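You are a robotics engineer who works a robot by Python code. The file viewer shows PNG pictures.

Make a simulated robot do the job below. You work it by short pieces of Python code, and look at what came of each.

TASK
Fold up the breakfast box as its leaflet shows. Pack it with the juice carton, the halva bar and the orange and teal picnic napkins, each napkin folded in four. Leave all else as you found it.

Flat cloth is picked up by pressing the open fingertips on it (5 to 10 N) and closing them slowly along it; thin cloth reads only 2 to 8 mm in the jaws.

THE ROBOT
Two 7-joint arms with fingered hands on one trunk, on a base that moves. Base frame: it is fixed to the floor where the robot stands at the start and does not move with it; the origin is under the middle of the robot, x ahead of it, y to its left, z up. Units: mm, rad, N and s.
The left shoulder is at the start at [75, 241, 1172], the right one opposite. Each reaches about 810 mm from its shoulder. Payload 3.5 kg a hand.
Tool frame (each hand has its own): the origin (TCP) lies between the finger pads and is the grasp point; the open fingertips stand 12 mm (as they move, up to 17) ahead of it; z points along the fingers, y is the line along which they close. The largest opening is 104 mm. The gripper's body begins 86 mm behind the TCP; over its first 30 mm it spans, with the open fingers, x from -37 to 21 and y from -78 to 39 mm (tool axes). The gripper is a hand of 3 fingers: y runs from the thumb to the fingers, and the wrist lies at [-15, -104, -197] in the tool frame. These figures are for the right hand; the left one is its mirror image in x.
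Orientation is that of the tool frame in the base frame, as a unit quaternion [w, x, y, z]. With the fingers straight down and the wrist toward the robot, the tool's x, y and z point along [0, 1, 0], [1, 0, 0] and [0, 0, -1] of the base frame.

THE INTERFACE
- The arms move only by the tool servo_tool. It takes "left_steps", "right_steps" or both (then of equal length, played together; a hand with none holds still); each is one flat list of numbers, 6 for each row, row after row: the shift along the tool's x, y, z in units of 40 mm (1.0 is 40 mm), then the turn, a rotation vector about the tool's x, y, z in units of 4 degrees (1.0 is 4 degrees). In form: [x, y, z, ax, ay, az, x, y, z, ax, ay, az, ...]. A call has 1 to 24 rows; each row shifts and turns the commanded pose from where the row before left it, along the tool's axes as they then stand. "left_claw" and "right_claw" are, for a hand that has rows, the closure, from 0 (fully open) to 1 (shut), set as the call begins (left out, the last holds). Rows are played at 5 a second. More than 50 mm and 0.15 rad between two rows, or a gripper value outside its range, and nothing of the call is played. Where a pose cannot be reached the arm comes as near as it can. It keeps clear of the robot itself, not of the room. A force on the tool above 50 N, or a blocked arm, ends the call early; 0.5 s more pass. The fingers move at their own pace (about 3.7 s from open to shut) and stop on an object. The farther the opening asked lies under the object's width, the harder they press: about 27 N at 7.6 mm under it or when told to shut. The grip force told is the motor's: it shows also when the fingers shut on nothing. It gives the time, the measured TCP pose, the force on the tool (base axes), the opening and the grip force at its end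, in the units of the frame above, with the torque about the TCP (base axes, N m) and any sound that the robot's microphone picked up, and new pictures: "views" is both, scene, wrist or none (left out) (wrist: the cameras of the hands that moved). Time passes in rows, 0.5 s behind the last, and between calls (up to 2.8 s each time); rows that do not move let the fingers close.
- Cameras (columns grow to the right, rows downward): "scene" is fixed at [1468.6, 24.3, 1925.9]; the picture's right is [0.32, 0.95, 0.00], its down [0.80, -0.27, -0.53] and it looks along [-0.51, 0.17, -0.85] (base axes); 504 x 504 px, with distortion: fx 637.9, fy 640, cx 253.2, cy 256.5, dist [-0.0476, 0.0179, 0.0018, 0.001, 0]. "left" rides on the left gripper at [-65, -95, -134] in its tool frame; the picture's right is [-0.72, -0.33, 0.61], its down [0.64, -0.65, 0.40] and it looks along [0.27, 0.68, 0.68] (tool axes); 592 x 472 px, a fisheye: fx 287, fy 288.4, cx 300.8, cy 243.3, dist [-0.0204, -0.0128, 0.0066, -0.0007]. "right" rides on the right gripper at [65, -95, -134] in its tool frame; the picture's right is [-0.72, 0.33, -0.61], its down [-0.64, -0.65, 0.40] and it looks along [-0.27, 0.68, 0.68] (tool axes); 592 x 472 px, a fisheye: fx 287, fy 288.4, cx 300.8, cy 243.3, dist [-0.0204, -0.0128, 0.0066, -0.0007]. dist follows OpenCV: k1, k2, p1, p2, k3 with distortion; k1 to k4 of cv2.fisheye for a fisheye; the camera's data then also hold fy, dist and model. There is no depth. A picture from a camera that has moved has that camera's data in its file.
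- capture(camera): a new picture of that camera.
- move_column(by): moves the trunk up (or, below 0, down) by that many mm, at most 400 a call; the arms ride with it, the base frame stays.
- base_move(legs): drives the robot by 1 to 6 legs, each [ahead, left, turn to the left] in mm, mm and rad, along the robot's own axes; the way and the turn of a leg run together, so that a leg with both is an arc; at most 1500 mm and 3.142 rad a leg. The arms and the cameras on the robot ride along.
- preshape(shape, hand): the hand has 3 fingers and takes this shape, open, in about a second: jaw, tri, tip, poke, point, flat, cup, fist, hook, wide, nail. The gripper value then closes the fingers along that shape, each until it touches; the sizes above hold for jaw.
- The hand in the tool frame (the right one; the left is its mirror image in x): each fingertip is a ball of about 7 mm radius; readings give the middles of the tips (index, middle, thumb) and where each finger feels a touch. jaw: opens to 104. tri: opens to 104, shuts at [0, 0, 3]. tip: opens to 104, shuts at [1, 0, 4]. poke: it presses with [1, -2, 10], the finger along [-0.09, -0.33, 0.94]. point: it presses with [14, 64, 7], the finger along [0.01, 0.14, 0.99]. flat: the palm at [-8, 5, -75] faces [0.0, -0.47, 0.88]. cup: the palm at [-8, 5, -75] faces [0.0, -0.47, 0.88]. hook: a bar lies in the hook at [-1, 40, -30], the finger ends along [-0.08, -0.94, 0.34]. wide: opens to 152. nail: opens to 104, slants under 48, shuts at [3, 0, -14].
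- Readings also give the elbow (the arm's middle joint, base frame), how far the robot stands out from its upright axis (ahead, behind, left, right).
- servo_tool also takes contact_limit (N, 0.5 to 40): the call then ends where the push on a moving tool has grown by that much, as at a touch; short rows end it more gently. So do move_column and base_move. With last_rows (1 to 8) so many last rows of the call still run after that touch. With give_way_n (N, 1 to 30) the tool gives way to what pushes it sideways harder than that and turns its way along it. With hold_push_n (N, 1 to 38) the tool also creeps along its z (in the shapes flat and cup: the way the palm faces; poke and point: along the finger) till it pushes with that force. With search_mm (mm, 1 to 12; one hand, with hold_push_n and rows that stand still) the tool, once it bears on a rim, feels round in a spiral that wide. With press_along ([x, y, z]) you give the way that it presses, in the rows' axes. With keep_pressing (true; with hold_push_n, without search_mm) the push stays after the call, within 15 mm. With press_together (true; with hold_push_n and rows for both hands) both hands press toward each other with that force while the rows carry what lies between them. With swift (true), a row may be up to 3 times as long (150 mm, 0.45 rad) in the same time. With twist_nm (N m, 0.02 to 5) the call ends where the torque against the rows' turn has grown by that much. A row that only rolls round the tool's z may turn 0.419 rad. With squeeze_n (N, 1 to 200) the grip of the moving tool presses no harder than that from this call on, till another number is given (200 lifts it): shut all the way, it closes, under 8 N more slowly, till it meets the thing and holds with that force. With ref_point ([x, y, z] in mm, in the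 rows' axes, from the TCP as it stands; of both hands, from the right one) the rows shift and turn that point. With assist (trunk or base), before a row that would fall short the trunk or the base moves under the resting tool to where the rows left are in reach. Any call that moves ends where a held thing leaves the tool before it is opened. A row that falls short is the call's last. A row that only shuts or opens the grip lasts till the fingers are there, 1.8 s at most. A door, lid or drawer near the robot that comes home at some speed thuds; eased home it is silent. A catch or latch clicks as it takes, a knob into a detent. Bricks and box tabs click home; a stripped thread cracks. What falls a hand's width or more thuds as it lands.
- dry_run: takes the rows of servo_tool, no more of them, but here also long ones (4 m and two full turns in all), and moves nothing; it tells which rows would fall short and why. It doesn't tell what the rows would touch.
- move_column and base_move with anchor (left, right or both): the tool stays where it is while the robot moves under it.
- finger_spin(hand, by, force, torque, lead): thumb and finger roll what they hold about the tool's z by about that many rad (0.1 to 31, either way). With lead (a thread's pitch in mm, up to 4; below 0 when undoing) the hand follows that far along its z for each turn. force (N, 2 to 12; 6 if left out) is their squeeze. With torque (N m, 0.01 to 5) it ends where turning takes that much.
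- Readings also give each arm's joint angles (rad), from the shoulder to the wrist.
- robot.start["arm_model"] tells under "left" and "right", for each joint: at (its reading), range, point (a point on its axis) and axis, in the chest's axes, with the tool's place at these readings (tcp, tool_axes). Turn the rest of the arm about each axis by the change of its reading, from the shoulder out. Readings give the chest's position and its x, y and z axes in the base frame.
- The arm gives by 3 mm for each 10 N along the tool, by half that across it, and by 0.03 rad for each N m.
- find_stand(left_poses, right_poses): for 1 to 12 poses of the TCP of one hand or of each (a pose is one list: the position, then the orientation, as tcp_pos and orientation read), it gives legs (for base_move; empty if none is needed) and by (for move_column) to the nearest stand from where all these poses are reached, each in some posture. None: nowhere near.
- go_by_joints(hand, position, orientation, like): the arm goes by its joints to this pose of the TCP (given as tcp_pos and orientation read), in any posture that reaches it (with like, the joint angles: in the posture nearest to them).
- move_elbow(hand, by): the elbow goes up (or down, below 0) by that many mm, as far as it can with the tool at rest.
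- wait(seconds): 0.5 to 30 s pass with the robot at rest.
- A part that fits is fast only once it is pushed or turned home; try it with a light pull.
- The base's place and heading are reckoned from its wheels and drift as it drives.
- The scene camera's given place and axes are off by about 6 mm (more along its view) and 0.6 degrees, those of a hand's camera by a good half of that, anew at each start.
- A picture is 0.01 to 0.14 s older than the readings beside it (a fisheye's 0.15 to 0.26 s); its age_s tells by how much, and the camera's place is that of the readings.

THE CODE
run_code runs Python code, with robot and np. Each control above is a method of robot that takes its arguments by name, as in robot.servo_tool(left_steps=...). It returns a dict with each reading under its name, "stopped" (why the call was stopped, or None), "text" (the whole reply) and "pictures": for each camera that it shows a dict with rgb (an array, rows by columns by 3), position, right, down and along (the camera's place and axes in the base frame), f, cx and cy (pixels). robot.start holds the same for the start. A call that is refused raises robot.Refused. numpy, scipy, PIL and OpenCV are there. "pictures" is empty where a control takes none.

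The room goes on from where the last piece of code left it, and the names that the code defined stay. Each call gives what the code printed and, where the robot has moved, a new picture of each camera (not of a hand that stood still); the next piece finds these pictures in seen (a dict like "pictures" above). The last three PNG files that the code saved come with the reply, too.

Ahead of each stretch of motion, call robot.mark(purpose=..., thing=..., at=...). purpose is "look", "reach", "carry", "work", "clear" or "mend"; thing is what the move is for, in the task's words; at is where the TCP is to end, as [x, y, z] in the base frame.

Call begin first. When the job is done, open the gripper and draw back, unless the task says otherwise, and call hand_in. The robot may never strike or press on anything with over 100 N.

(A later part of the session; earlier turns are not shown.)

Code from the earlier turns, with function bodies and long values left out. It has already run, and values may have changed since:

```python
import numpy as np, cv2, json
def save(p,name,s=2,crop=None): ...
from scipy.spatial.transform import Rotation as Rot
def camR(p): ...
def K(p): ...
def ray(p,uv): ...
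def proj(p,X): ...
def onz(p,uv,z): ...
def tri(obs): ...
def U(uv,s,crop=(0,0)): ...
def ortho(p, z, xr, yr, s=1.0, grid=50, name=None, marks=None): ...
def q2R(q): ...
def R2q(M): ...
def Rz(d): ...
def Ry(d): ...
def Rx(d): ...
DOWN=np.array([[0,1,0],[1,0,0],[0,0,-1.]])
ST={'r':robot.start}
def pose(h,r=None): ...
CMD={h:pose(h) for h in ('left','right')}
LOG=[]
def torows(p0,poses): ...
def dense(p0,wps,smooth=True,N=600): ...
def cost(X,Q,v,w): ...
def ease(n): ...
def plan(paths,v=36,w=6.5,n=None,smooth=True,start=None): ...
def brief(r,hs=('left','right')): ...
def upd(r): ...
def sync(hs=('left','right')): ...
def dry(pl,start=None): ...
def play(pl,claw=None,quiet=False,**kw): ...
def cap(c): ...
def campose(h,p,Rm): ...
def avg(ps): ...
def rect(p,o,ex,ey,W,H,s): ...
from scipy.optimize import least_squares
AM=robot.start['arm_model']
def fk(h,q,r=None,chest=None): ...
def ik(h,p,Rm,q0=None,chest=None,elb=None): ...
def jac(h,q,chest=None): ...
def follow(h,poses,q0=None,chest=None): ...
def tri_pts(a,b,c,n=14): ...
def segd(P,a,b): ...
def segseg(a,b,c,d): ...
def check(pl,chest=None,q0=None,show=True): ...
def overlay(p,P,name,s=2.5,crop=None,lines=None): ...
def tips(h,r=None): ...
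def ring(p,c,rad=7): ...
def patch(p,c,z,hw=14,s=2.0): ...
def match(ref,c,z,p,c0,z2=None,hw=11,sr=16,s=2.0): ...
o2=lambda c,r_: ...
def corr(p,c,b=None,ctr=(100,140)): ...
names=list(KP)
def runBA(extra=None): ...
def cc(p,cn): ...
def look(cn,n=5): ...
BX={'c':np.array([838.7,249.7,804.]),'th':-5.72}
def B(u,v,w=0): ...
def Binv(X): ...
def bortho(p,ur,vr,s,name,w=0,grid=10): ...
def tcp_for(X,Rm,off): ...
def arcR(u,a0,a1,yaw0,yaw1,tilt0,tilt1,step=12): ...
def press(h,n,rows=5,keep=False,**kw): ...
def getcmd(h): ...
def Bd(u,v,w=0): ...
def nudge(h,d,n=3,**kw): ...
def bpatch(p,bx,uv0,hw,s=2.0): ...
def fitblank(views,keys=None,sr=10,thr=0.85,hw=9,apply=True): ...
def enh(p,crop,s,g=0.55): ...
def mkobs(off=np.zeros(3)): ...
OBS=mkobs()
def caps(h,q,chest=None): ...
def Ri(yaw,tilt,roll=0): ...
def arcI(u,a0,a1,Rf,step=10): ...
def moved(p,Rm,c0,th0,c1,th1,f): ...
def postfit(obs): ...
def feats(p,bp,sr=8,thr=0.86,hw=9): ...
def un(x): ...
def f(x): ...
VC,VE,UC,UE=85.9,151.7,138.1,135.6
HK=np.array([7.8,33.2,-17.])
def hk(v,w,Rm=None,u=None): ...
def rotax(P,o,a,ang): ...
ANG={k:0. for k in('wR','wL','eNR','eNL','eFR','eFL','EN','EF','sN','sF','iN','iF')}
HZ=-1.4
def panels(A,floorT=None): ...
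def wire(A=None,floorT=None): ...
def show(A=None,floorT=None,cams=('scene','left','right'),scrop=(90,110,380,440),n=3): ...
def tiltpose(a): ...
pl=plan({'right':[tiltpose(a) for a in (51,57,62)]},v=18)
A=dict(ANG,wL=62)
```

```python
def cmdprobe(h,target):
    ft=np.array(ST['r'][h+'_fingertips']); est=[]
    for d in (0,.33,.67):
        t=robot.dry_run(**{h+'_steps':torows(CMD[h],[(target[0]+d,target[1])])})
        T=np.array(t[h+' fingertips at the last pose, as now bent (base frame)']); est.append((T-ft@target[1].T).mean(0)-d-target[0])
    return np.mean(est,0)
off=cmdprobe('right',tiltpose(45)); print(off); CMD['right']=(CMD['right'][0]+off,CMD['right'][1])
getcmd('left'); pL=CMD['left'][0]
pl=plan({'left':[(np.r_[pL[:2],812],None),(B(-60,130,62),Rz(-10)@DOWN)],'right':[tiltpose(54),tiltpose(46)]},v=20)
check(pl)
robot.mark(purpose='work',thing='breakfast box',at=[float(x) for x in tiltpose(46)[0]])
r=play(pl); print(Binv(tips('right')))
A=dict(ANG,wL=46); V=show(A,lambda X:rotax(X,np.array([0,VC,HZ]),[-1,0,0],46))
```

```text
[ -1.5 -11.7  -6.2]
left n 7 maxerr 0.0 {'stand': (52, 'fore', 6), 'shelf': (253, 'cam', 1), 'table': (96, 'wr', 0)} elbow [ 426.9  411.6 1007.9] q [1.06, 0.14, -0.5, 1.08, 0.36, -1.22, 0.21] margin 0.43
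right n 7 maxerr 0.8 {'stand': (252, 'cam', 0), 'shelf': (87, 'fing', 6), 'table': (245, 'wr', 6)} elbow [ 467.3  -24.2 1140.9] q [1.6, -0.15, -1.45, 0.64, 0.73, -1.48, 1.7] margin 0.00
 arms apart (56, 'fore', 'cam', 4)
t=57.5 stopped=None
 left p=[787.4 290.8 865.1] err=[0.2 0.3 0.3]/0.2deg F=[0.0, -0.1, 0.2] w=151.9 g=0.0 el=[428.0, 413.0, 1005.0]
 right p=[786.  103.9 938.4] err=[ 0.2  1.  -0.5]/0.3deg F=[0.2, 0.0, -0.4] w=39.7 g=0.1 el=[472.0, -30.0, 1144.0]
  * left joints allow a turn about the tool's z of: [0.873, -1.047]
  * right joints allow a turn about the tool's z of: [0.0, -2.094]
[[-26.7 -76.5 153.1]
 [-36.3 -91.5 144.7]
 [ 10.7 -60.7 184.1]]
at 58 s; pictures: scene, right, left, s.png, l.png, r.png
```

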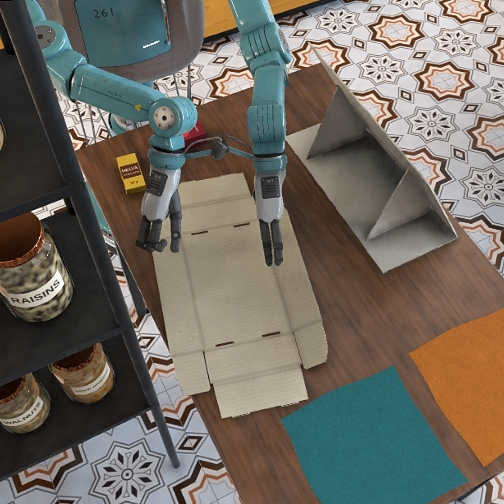

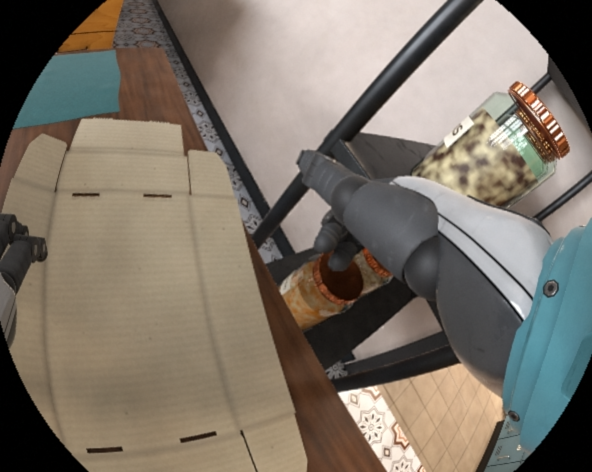

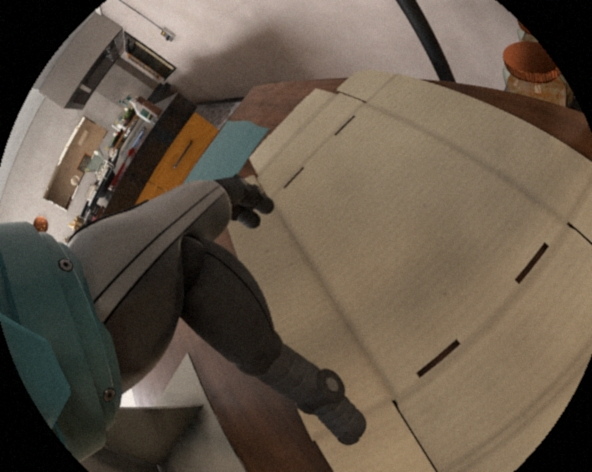

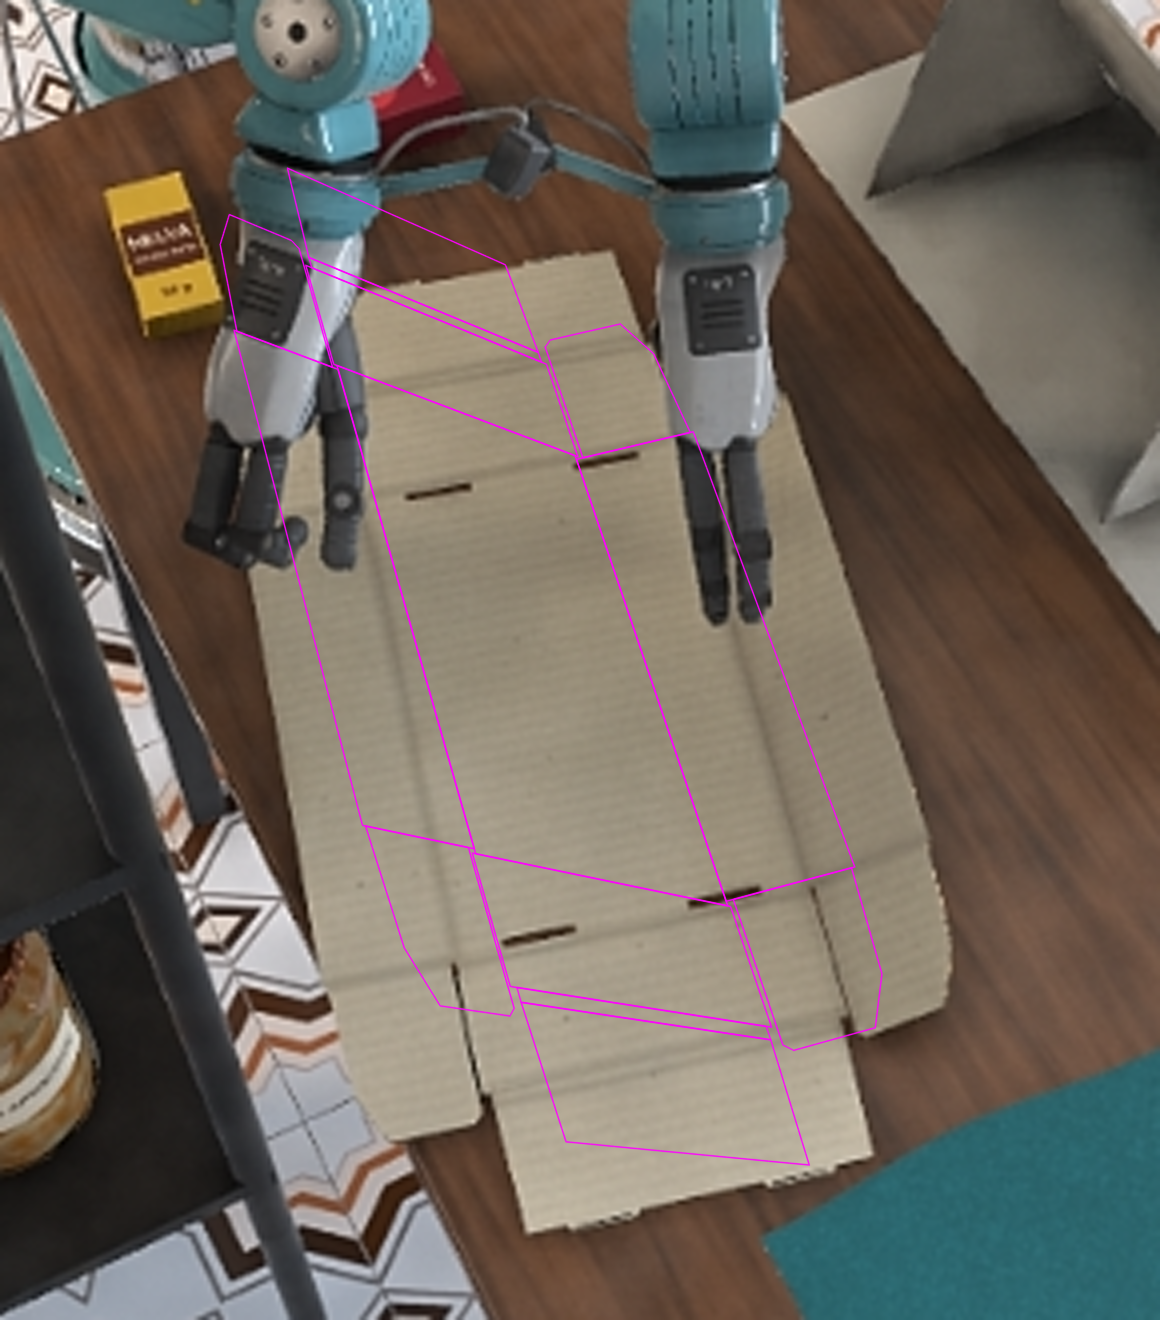

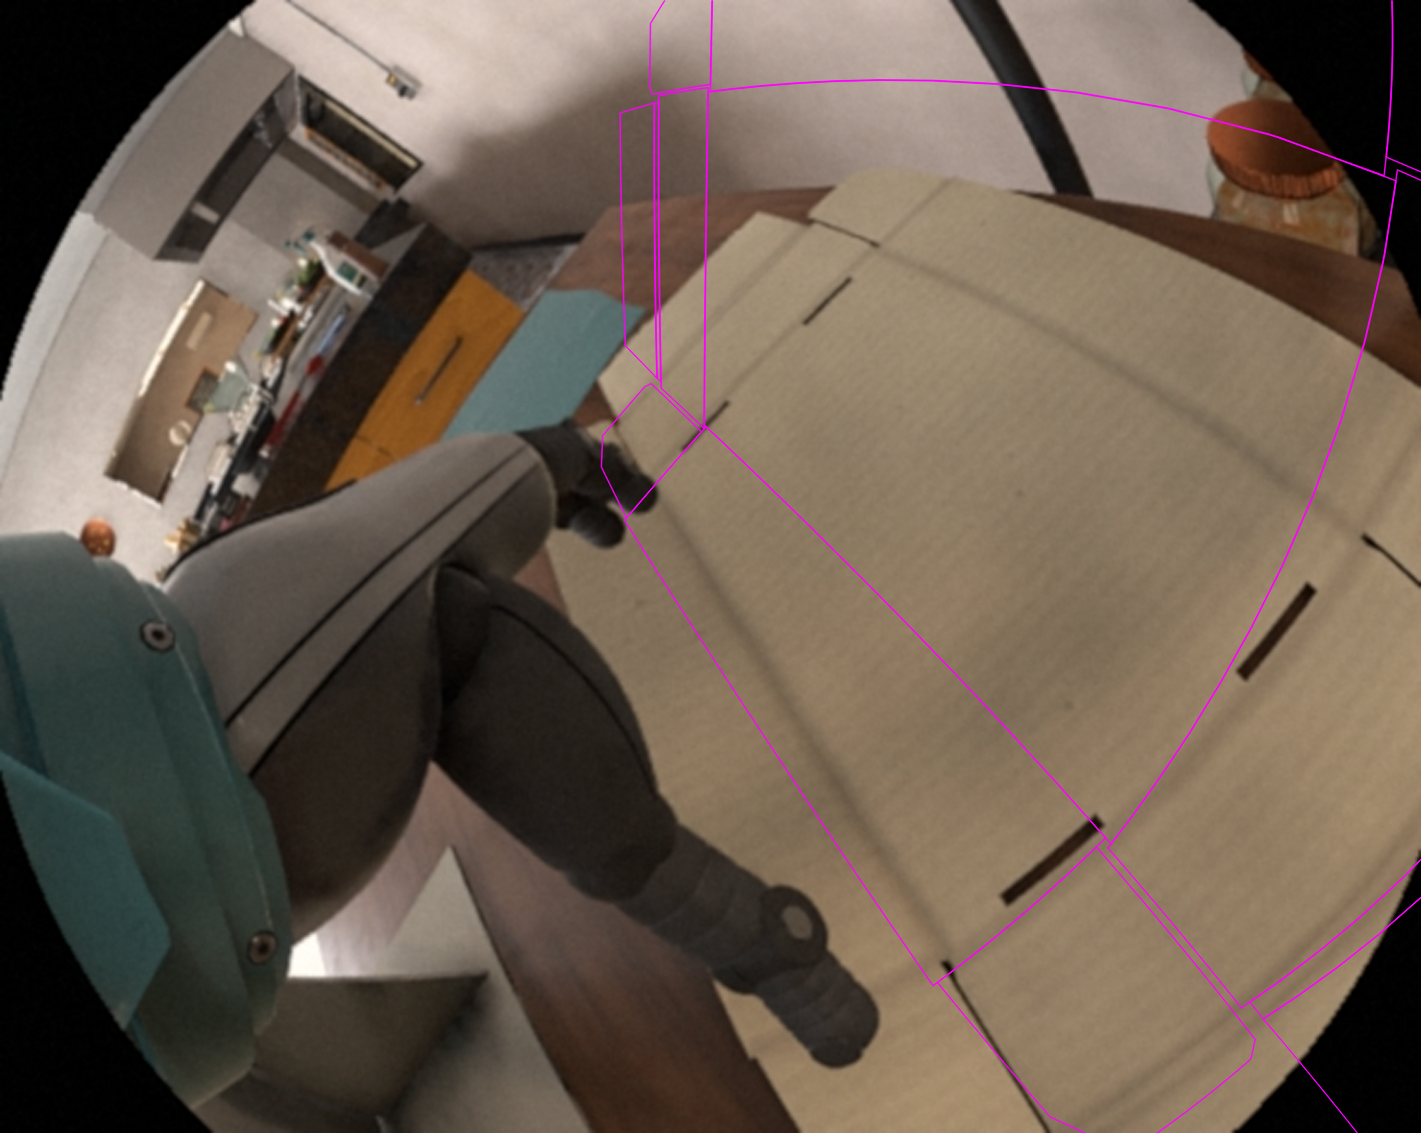

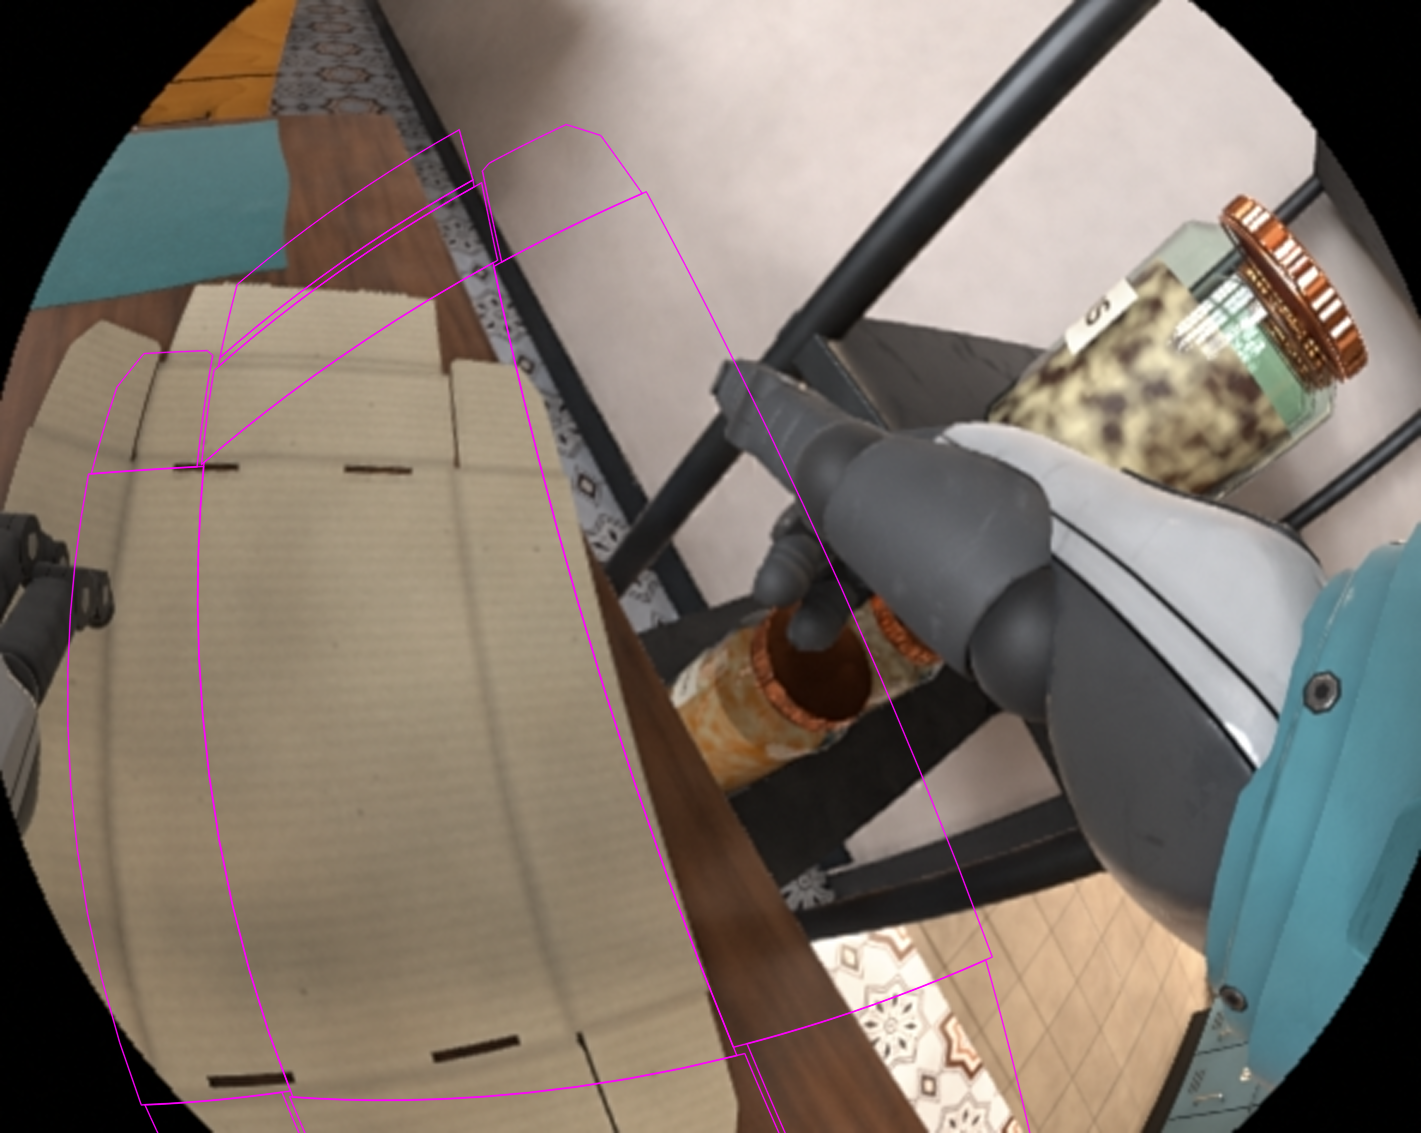

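```python
BX['c'][:2]=[838,200]; BX['th']=-4.5
FK=[k for k in names if k[0] in 'sci']
for p in V.values(): fitblank([p],keys=FK,sr=16,apply=False)
fitblank(list(V.values()),keys=FK,sr=16); fitblank(list(V.values()),keys=FK,sr=5)
def fitang(obs,free,A=None,pose_=False):
    # obs: (picture, panel, vertex index, pixel)
    A=dict(A or ANG); c0=BX['c'].copy(); t0=BX['th']
    def setx(x):
        for k,v in zip(free,x): A[k]=v
        if pose_: BX['c']=c0+[x[-3],x[-2],0]; BX['th']=t0+x[-1]
    def f(x):
        setx(x); P=panels(A); return np.concatenate([proj(p,P[pn][i])[0]-uv for p,pn,i,uv in obs])
    s=least_squares(f,[A[k] for k in free]+([0,0,0] if pose_ else []),loss='soft_l1',f_scale=1.5); setx(s.x)
    print({k:round(A[k],1) for k in free},'res',s.fun.round(1).tolist(),BX['c'],round(BX['th'],2)); return A
sc=(90,110)
A=fitang([(V['right'],'eFL',3,U((101,321),2.4)),(V['right'],'eFL',4,U((68,345),2.4)),(V['scene'],'eFL',3,U((945,1005),4,sc)),(V['scene'],'eFL',4,U((951,950),4,sc))],['wL'],dict(ANG,wL=20))
ANG.update(A)
for c,p in V.items(): overlay(p,None,c[0]+'.png',4 if c=='scene' else 2.4,(90,110,380,440) if c=='scene' else None,wire())
print({k:v for k,v in LOG[-1].items() if 'sound' in k or 'heard' in k}, r['text'][-400:])
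```

```text
fit n=13 [843.76, 205.36, -5.57] med res 0.22
fit n=11 [843.91, 205.54, -5.67] med res 0.40
fit n=10 [843.78, 204.4, -5.58] med res 0.30
fit n=34 [843.81, 205.21, -5.6] med res 0.34
fit n=39 [843.74, 205.13, -5.59] med res 0.42
{'wL': np.float64(24.8)} res [-1.0, -0.5, -0.0, 0.1, -0.4, 0.6, 0.2, -0.1] [843.7 205.1 802.8] -5.59
{} 30.0, 1144.0]
left joints allow a turn about the tool's z of: [0.873, -1.047]
right joints allow a turn about the tool's z of: [0.0, -2.094]
trunk travel left (down, up): [-270.0, 485.0]
robot x, y, heading: [100.6, 140.2, 0.001]
stands out: [780.0, 240.0, 340.0, 300.0]
chest position: [157.8, 143.1, 1175.1]
chest axes: [[0.9881, 0.0012, -0.1535], [-0.0012, 1.0, -0.0001], [0.1535, 0.0003, 0.9881]]
at 58 s; pictures: s.png, l.png, r.png
```

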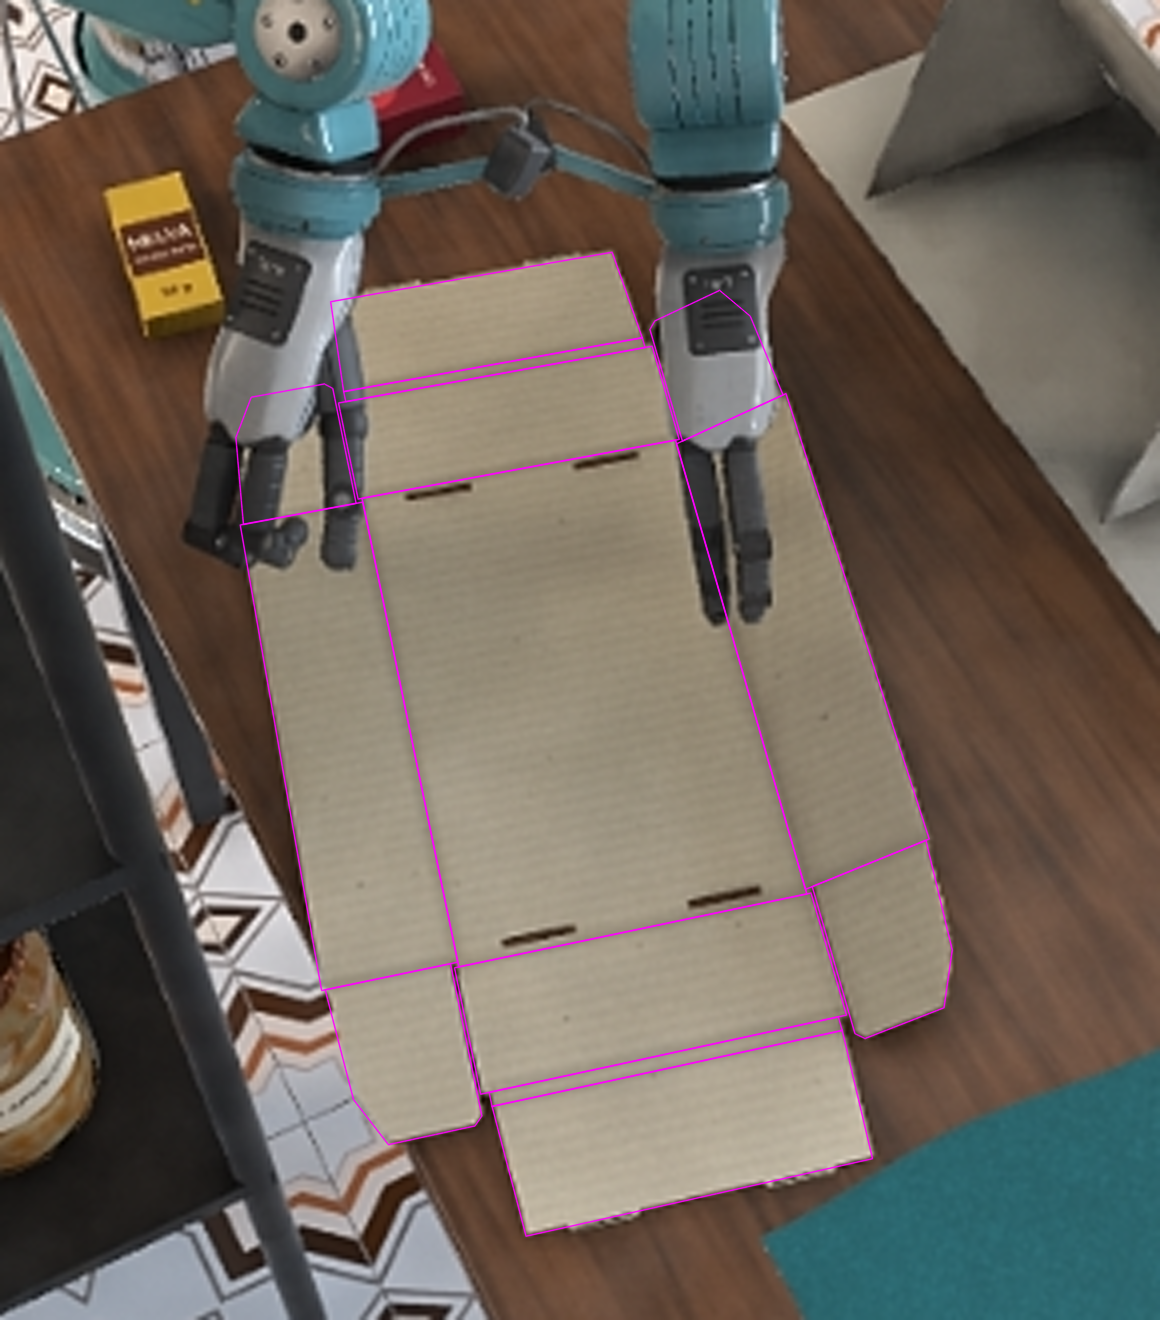

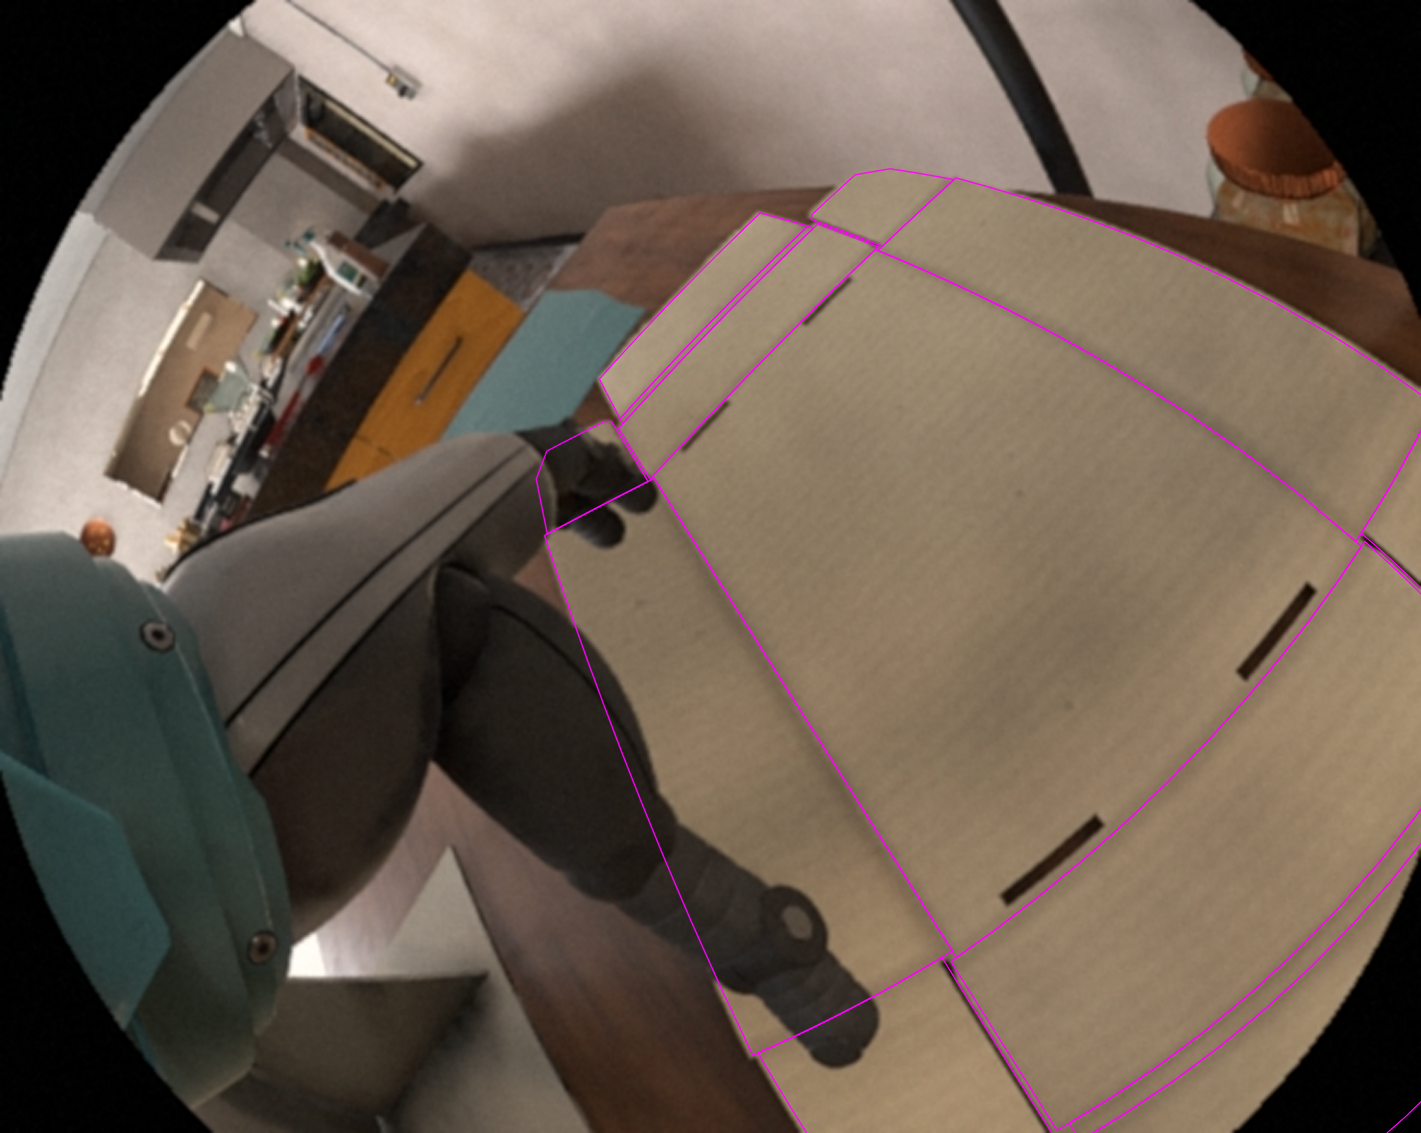

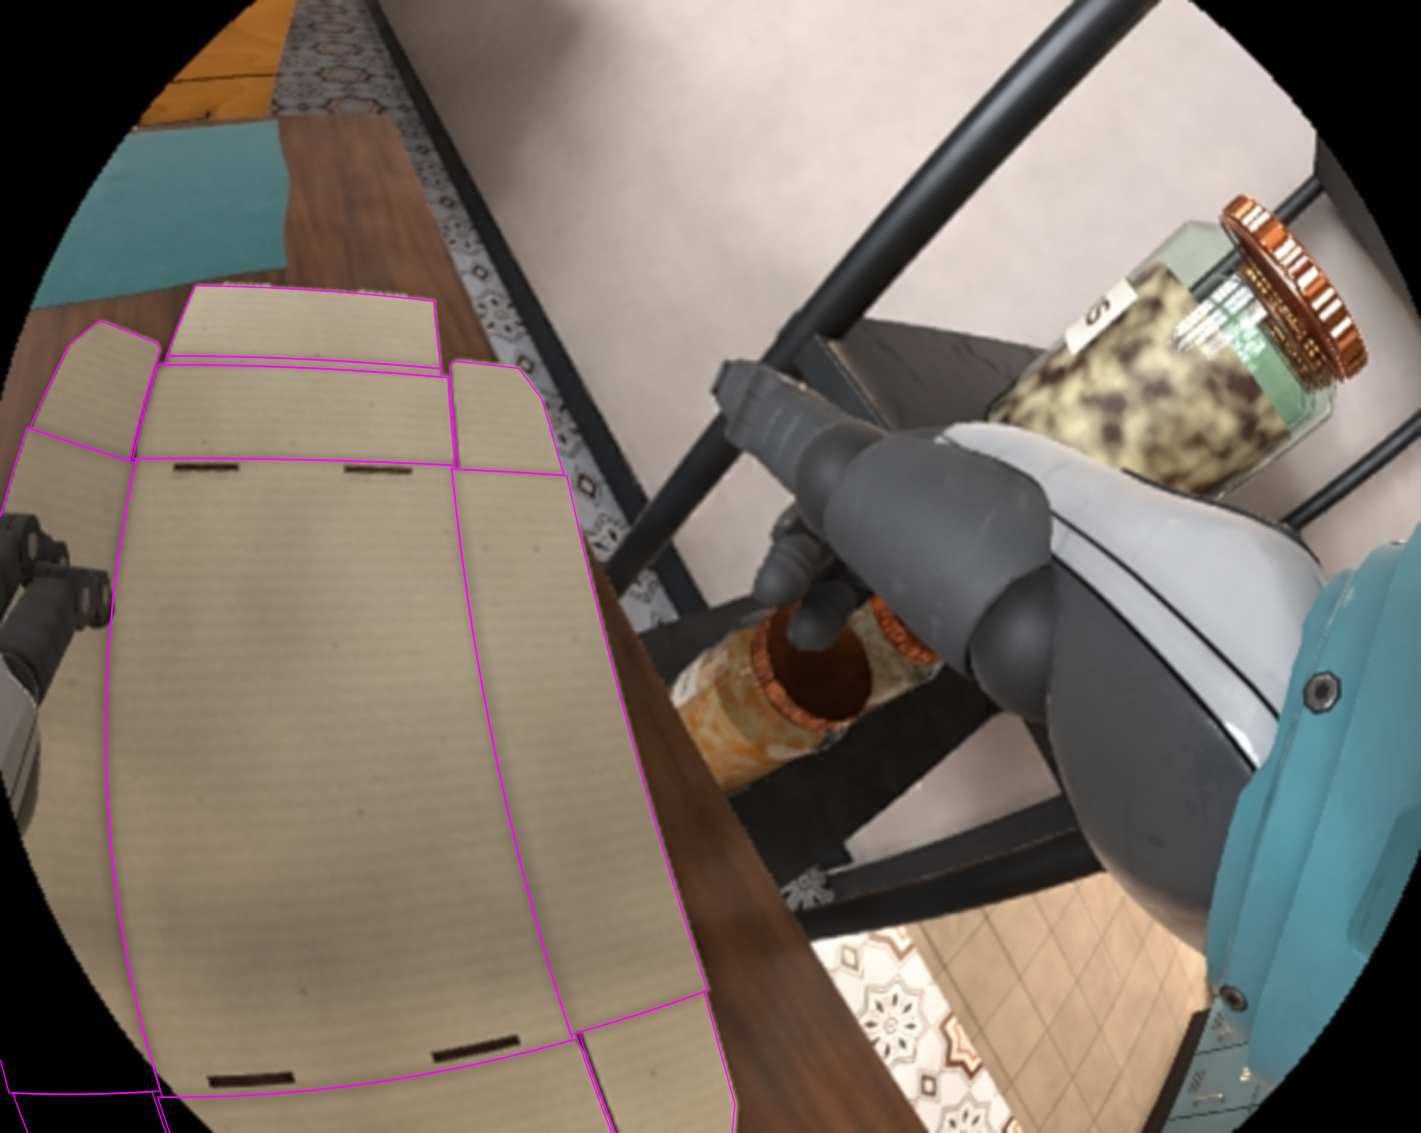

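```python
def Rr(yaw,pitch=0,roll=0):
    # roll>0: wrist to the right (tips to the left); pitch>0: tips ahead
    return Rz(yaw)@Rx(roll)@Ry(-pitch)@DOWN
def ok(res): return res
def check(pl,chest=None,q0=None,show=True):
    Q={}; info={}
    for h in('left','right'):
        qq=(q0 or {}).get(h,ST['r'][h+'_joint angles'])
        if h in pl:
            o=follow(h,pl[h],qq,chest); Q[h]=[x[0] for x in o]; best={}
            for i,(q,e,J) in enumerate(o):
                for cn,(a,b,r_) in caps(h,q,chest).items():
                    for on,Pn in OBS.items():
                        d=segd(Pn,a,b)-r_
                        if d<best.get(on,(1e9,))[0]: best[on]=(round(d),cn,i)
                    if cn in('up','fore','wr','cam'):
                        d=min(a[2],b[2])-r_-801
                        if d<best.get('table',(1e9,))[0]: best['table']=(round(d),cn,i)
            lo,hi=np.array(AM[h]['range']).T; err=max(x[1] for x in o)
            info[h]=(err,min(v[0] for v in best.values()))
            if show: print(h,'n',len(o),'err %.1f'%err,best,'el',o[-1][2][3],'q',np.round(o[-1][0],2).tolist(),'margin %.2f'%min(np.minimum(x[0]-lo,hi-x[0]).min() for x in o))
        else: Q[h]=[np.array(qq)]
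    n=max(len(v) for v in Q.values()); b=(1e9,)
    for i in range(n):
        A_=caps('left',Q['left'][min(i,len(Q['left'])-1)],chest); B_=caps('right',Q['right'][min(i,len(Q['right'])-1)],chest)
        for an,(a1,a2,ra) in A_.items():
            for bn_,(b1,b2,rb) in B_.items():
                d=segseg(a1,a2,b1,b2)-ra-rb
                if d<b[0]: b=(round(d),an,bn_,i)
    if show: print(' arms apart',b)
    check.good=all(e<1.0 and c>=12 for e,c in info.values()) and b[0]>=8
    return {h:Q[h][-1] for h in Q}
def wallpt(s,u,a,rr,n):
    c,sn=np.cos(np.radians(a)),np.sin(np.radians(a)); return B(u,s*(VC+rr*c+n*sn),HZ+rr*sn-n*c)
def hookarc(u,angs,y0=-32,y1=-8,r0=4,r1=22):
    out=[]
    for a in angs:
        f=np.clip((a-20)/85,0,1); Rm=Rr(y0+(y1-y0)*f,0,r0+(r1-r0)*f)
        out.append((tcp_for(wallpt(-1,u,a,np.interp(a,[0,30,130],[60,58,50]),8.5),Rm,HK),Rm))
    return out
for hu,hv,hy,hr,u in [(-100,22,-25,-5,-25),(-100,22,-35,-10,-25),(-105,15,-35,-12,-15)]:
    print('---',hu,hv,hy,hr,u)
    arc=hookarc(u,np.arange(15,131,14))
    Rh=Rr(hy,0,hr)
    pl=plan({'left':[(B(hu,hv+30,50),Rh),(B(hu,hv,10),Rh)],'right':[(arc[0][0]+[0,-22,50],arc[0][1]),arc[0]]}); qq=check(pl)
    check({'right':arc},q0=qq)
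```

```text
--- -100 22 -25 -5 -25
left n 7 err 0.0 {'stand': (44, 'fore', 2), 'shelf': (250, 'hand', 6), 'table': (118, 'up', 6)} el [405.4 408.  974.2] q [0.93, 0.13, -0.51, 1.13, 0.54, -1.14, -0.01] margin 0.53
right n 7 err 0.0 {'stand': (288, 'cam', 0), 'shelf': (50, 'hand', 3), 'table': (99, 'wr', 6)} el [ 460.9  -61.  1070.3] q [1.39, -0.02, -1.63, 0.72, 0.7, -1.15, 1.61] margin 0.33
 arms apart (36, 'hand', 'cam', 6)
right n 9 err 0.0 {'stand': (306, 'cam', 0), 'shelf': (48, 'fore', 6), 'table': (99, 'wr', 0)} el [ 463.8 -106.8 1072.2] q [1.39, 0.13, -1.56, 0.94, 0.8, -0.75, 1.38] margin 0.38
 arms apart (36, 'hand', 'cam', 0)
--- -100 22 -35 -10 -25
left n 8 err 0.0 {'stand': (31, 'fore', 4), 'shelf': (251, 'fing', 7), 'table': (118, 'wr', 7)} el [418.7 407.6 990.5] q [0.99, 0.12, -0.46, 0.96, 0.77, -1.15, -0.31] margin 0.52
right n 8 err 0.0 {'stand': (287, 'cam', 0), 'shelf': (50, 'hand', 4), 'table': (99, 'wr', 7)} el [ 460.9  -61.  1070.3] q [1.39, -0.02, -1.63, 0.72, 0.7, -1.15, 1.61] margin 0.32
 arms apart (45, 'hand', 'cam', 7)
right n 9 err 0.0 {'stand': (306, 'cam', 0), 'shelf': (48, 'fore', 6), 'table': (99, 'wr', 0)} el [ 463.8 -106.8 1072.2] q [1.39, 0.13, -1.56, 0.94, 0.8, -0.75, 1.38] margin 0.38
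 arms apart (45, 'hand', 'cam', 0)
--- -105 15 -35 -12 -15
left n 8 err 0.0 {'stand': (32, 'fore', 4), 'shelf': (246, 'fing', 7), 'table': (116, 'wr', 7)} el [416.8 406.4 988. ] q [0.98, 0.12, -0.45, 0.97, 0.79, -1.16, -0.3] margin 0.52
right n 8 err 0.0 {'stand': (287, 'cam', 0), 'shelf': (48, 'hand', 4), 'table': (99, 'wr', 7)} el [ 458.7  -45.1 1071.2] q [1.38, -0.08, -1.62, 0.59, 0.72, -1.1, 1.55] margin 0.32
 arms apart (36, 'hand', 'cam', 7)
right n 9 err 0.0 {'stand': (311, 'cam', 0), 'shelf': (44, 'fore', 6), 'table': (99, 'wr', 0)} el [ 464.1  -96.4 1072.6] q [1.39, 0.09, -1.54, 0.86, 0.84, -0.73, 1.31] margin 0.32
 arms apart (36, 'hand', 'cam', 0)
at 58 s; pictures: none, as the robot has not moved
```

```python
arc=hookarc(-25,[24]); Rk1=arc[0][1]; uh=-25
Rl1=Rr(-12,0,-3)
pl=plan({'left':[(B(-62,124,44),Rl1),(B(-62,128,22),Rl1)],'right':[hk(-160,80,Rr(-38,0,6)),hk(-172,17,Rk1)]},v=22)
check(pl); print(check.good,(Rk1@np.array(ST['r']['right_fingertips']).T).T)
if check.good:
    robot.mark(purpose='mend',thing='breakfast box',at=[float(x) for x in pl['right'][-1][0]])
    r=upd(robot.preshape(shape='jaw',hand='left'))
    r=play(pl,claw={'left':0.6}); print(Binv(tips('left')),Binv(tips('right')))
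    V=show(dict(ANG,wL=18),lambda X:rotax(X,np.array([0,VC,HZ]),[-1,0,0],8))
```

```text
left n 9 err 0.0 {'stand': (26, 'fore', 5), 'shelf': (278, 'cam', 0), 'table': (133, 'wr', 8)} el [ 422.8  433.8 1001.8] q [1.03, 0.21, -0.44, 0.95, 0.51, -1.08, 0.02] margin 0.55
right n 9 err 0.0 {'stand': (284, 'cam', 0), 'shelf': (52, 'hand', 5), 'table': (110, 'wr', 8)} el [ 465.1 -105.6 1076.1] q [1.41, 0.12, -1.63, 0.92, 0.7, -1.18, 1.63] margin 0.30
 arms apart (67, 'wr', 'cam', 0)
True [[ 31.8 -11.6  17.3]
 [ 26.1 -29.    9.9]
 [ 64.8  14.7  46. ]]
t=60.7 stopped=None
 left p=[794.7 338.8 825.4] err=[0.2 0.2 0.6]/0.3deg F=[-0.5, -0.6, 1.5] w=41.5 g=0.0 el=[423.0, 433.0, 1003.0]
 right p=[771.   48.7 801.3] err=[ 0.7  0.7 -0.9]/0.4deg F=[0.2, 0.4, 0.0] w=39.7 g=0.1 el=[464.0, -104.0, 1075.0]
  * left_touch: [None, [15.8, 25.7, 11.1], None]
  * left joints allow a turn about the tool's z of: [0.524, -1.222]
  * right joints allow a turn about the tool's z of: [0.349, -0.873]
[[-34.8 119.   18.3]
 [-32.7 135.9  19.3]
 [-90.6 131.4  20.4]] [[ -24.5 -171.2   16. ]
 [ -28.3 -189.1    8.5]
 [   5.6 -141.8   45. ]]
at 61 s; pictures: scene, right, left, s.png, l.png, r.png
```

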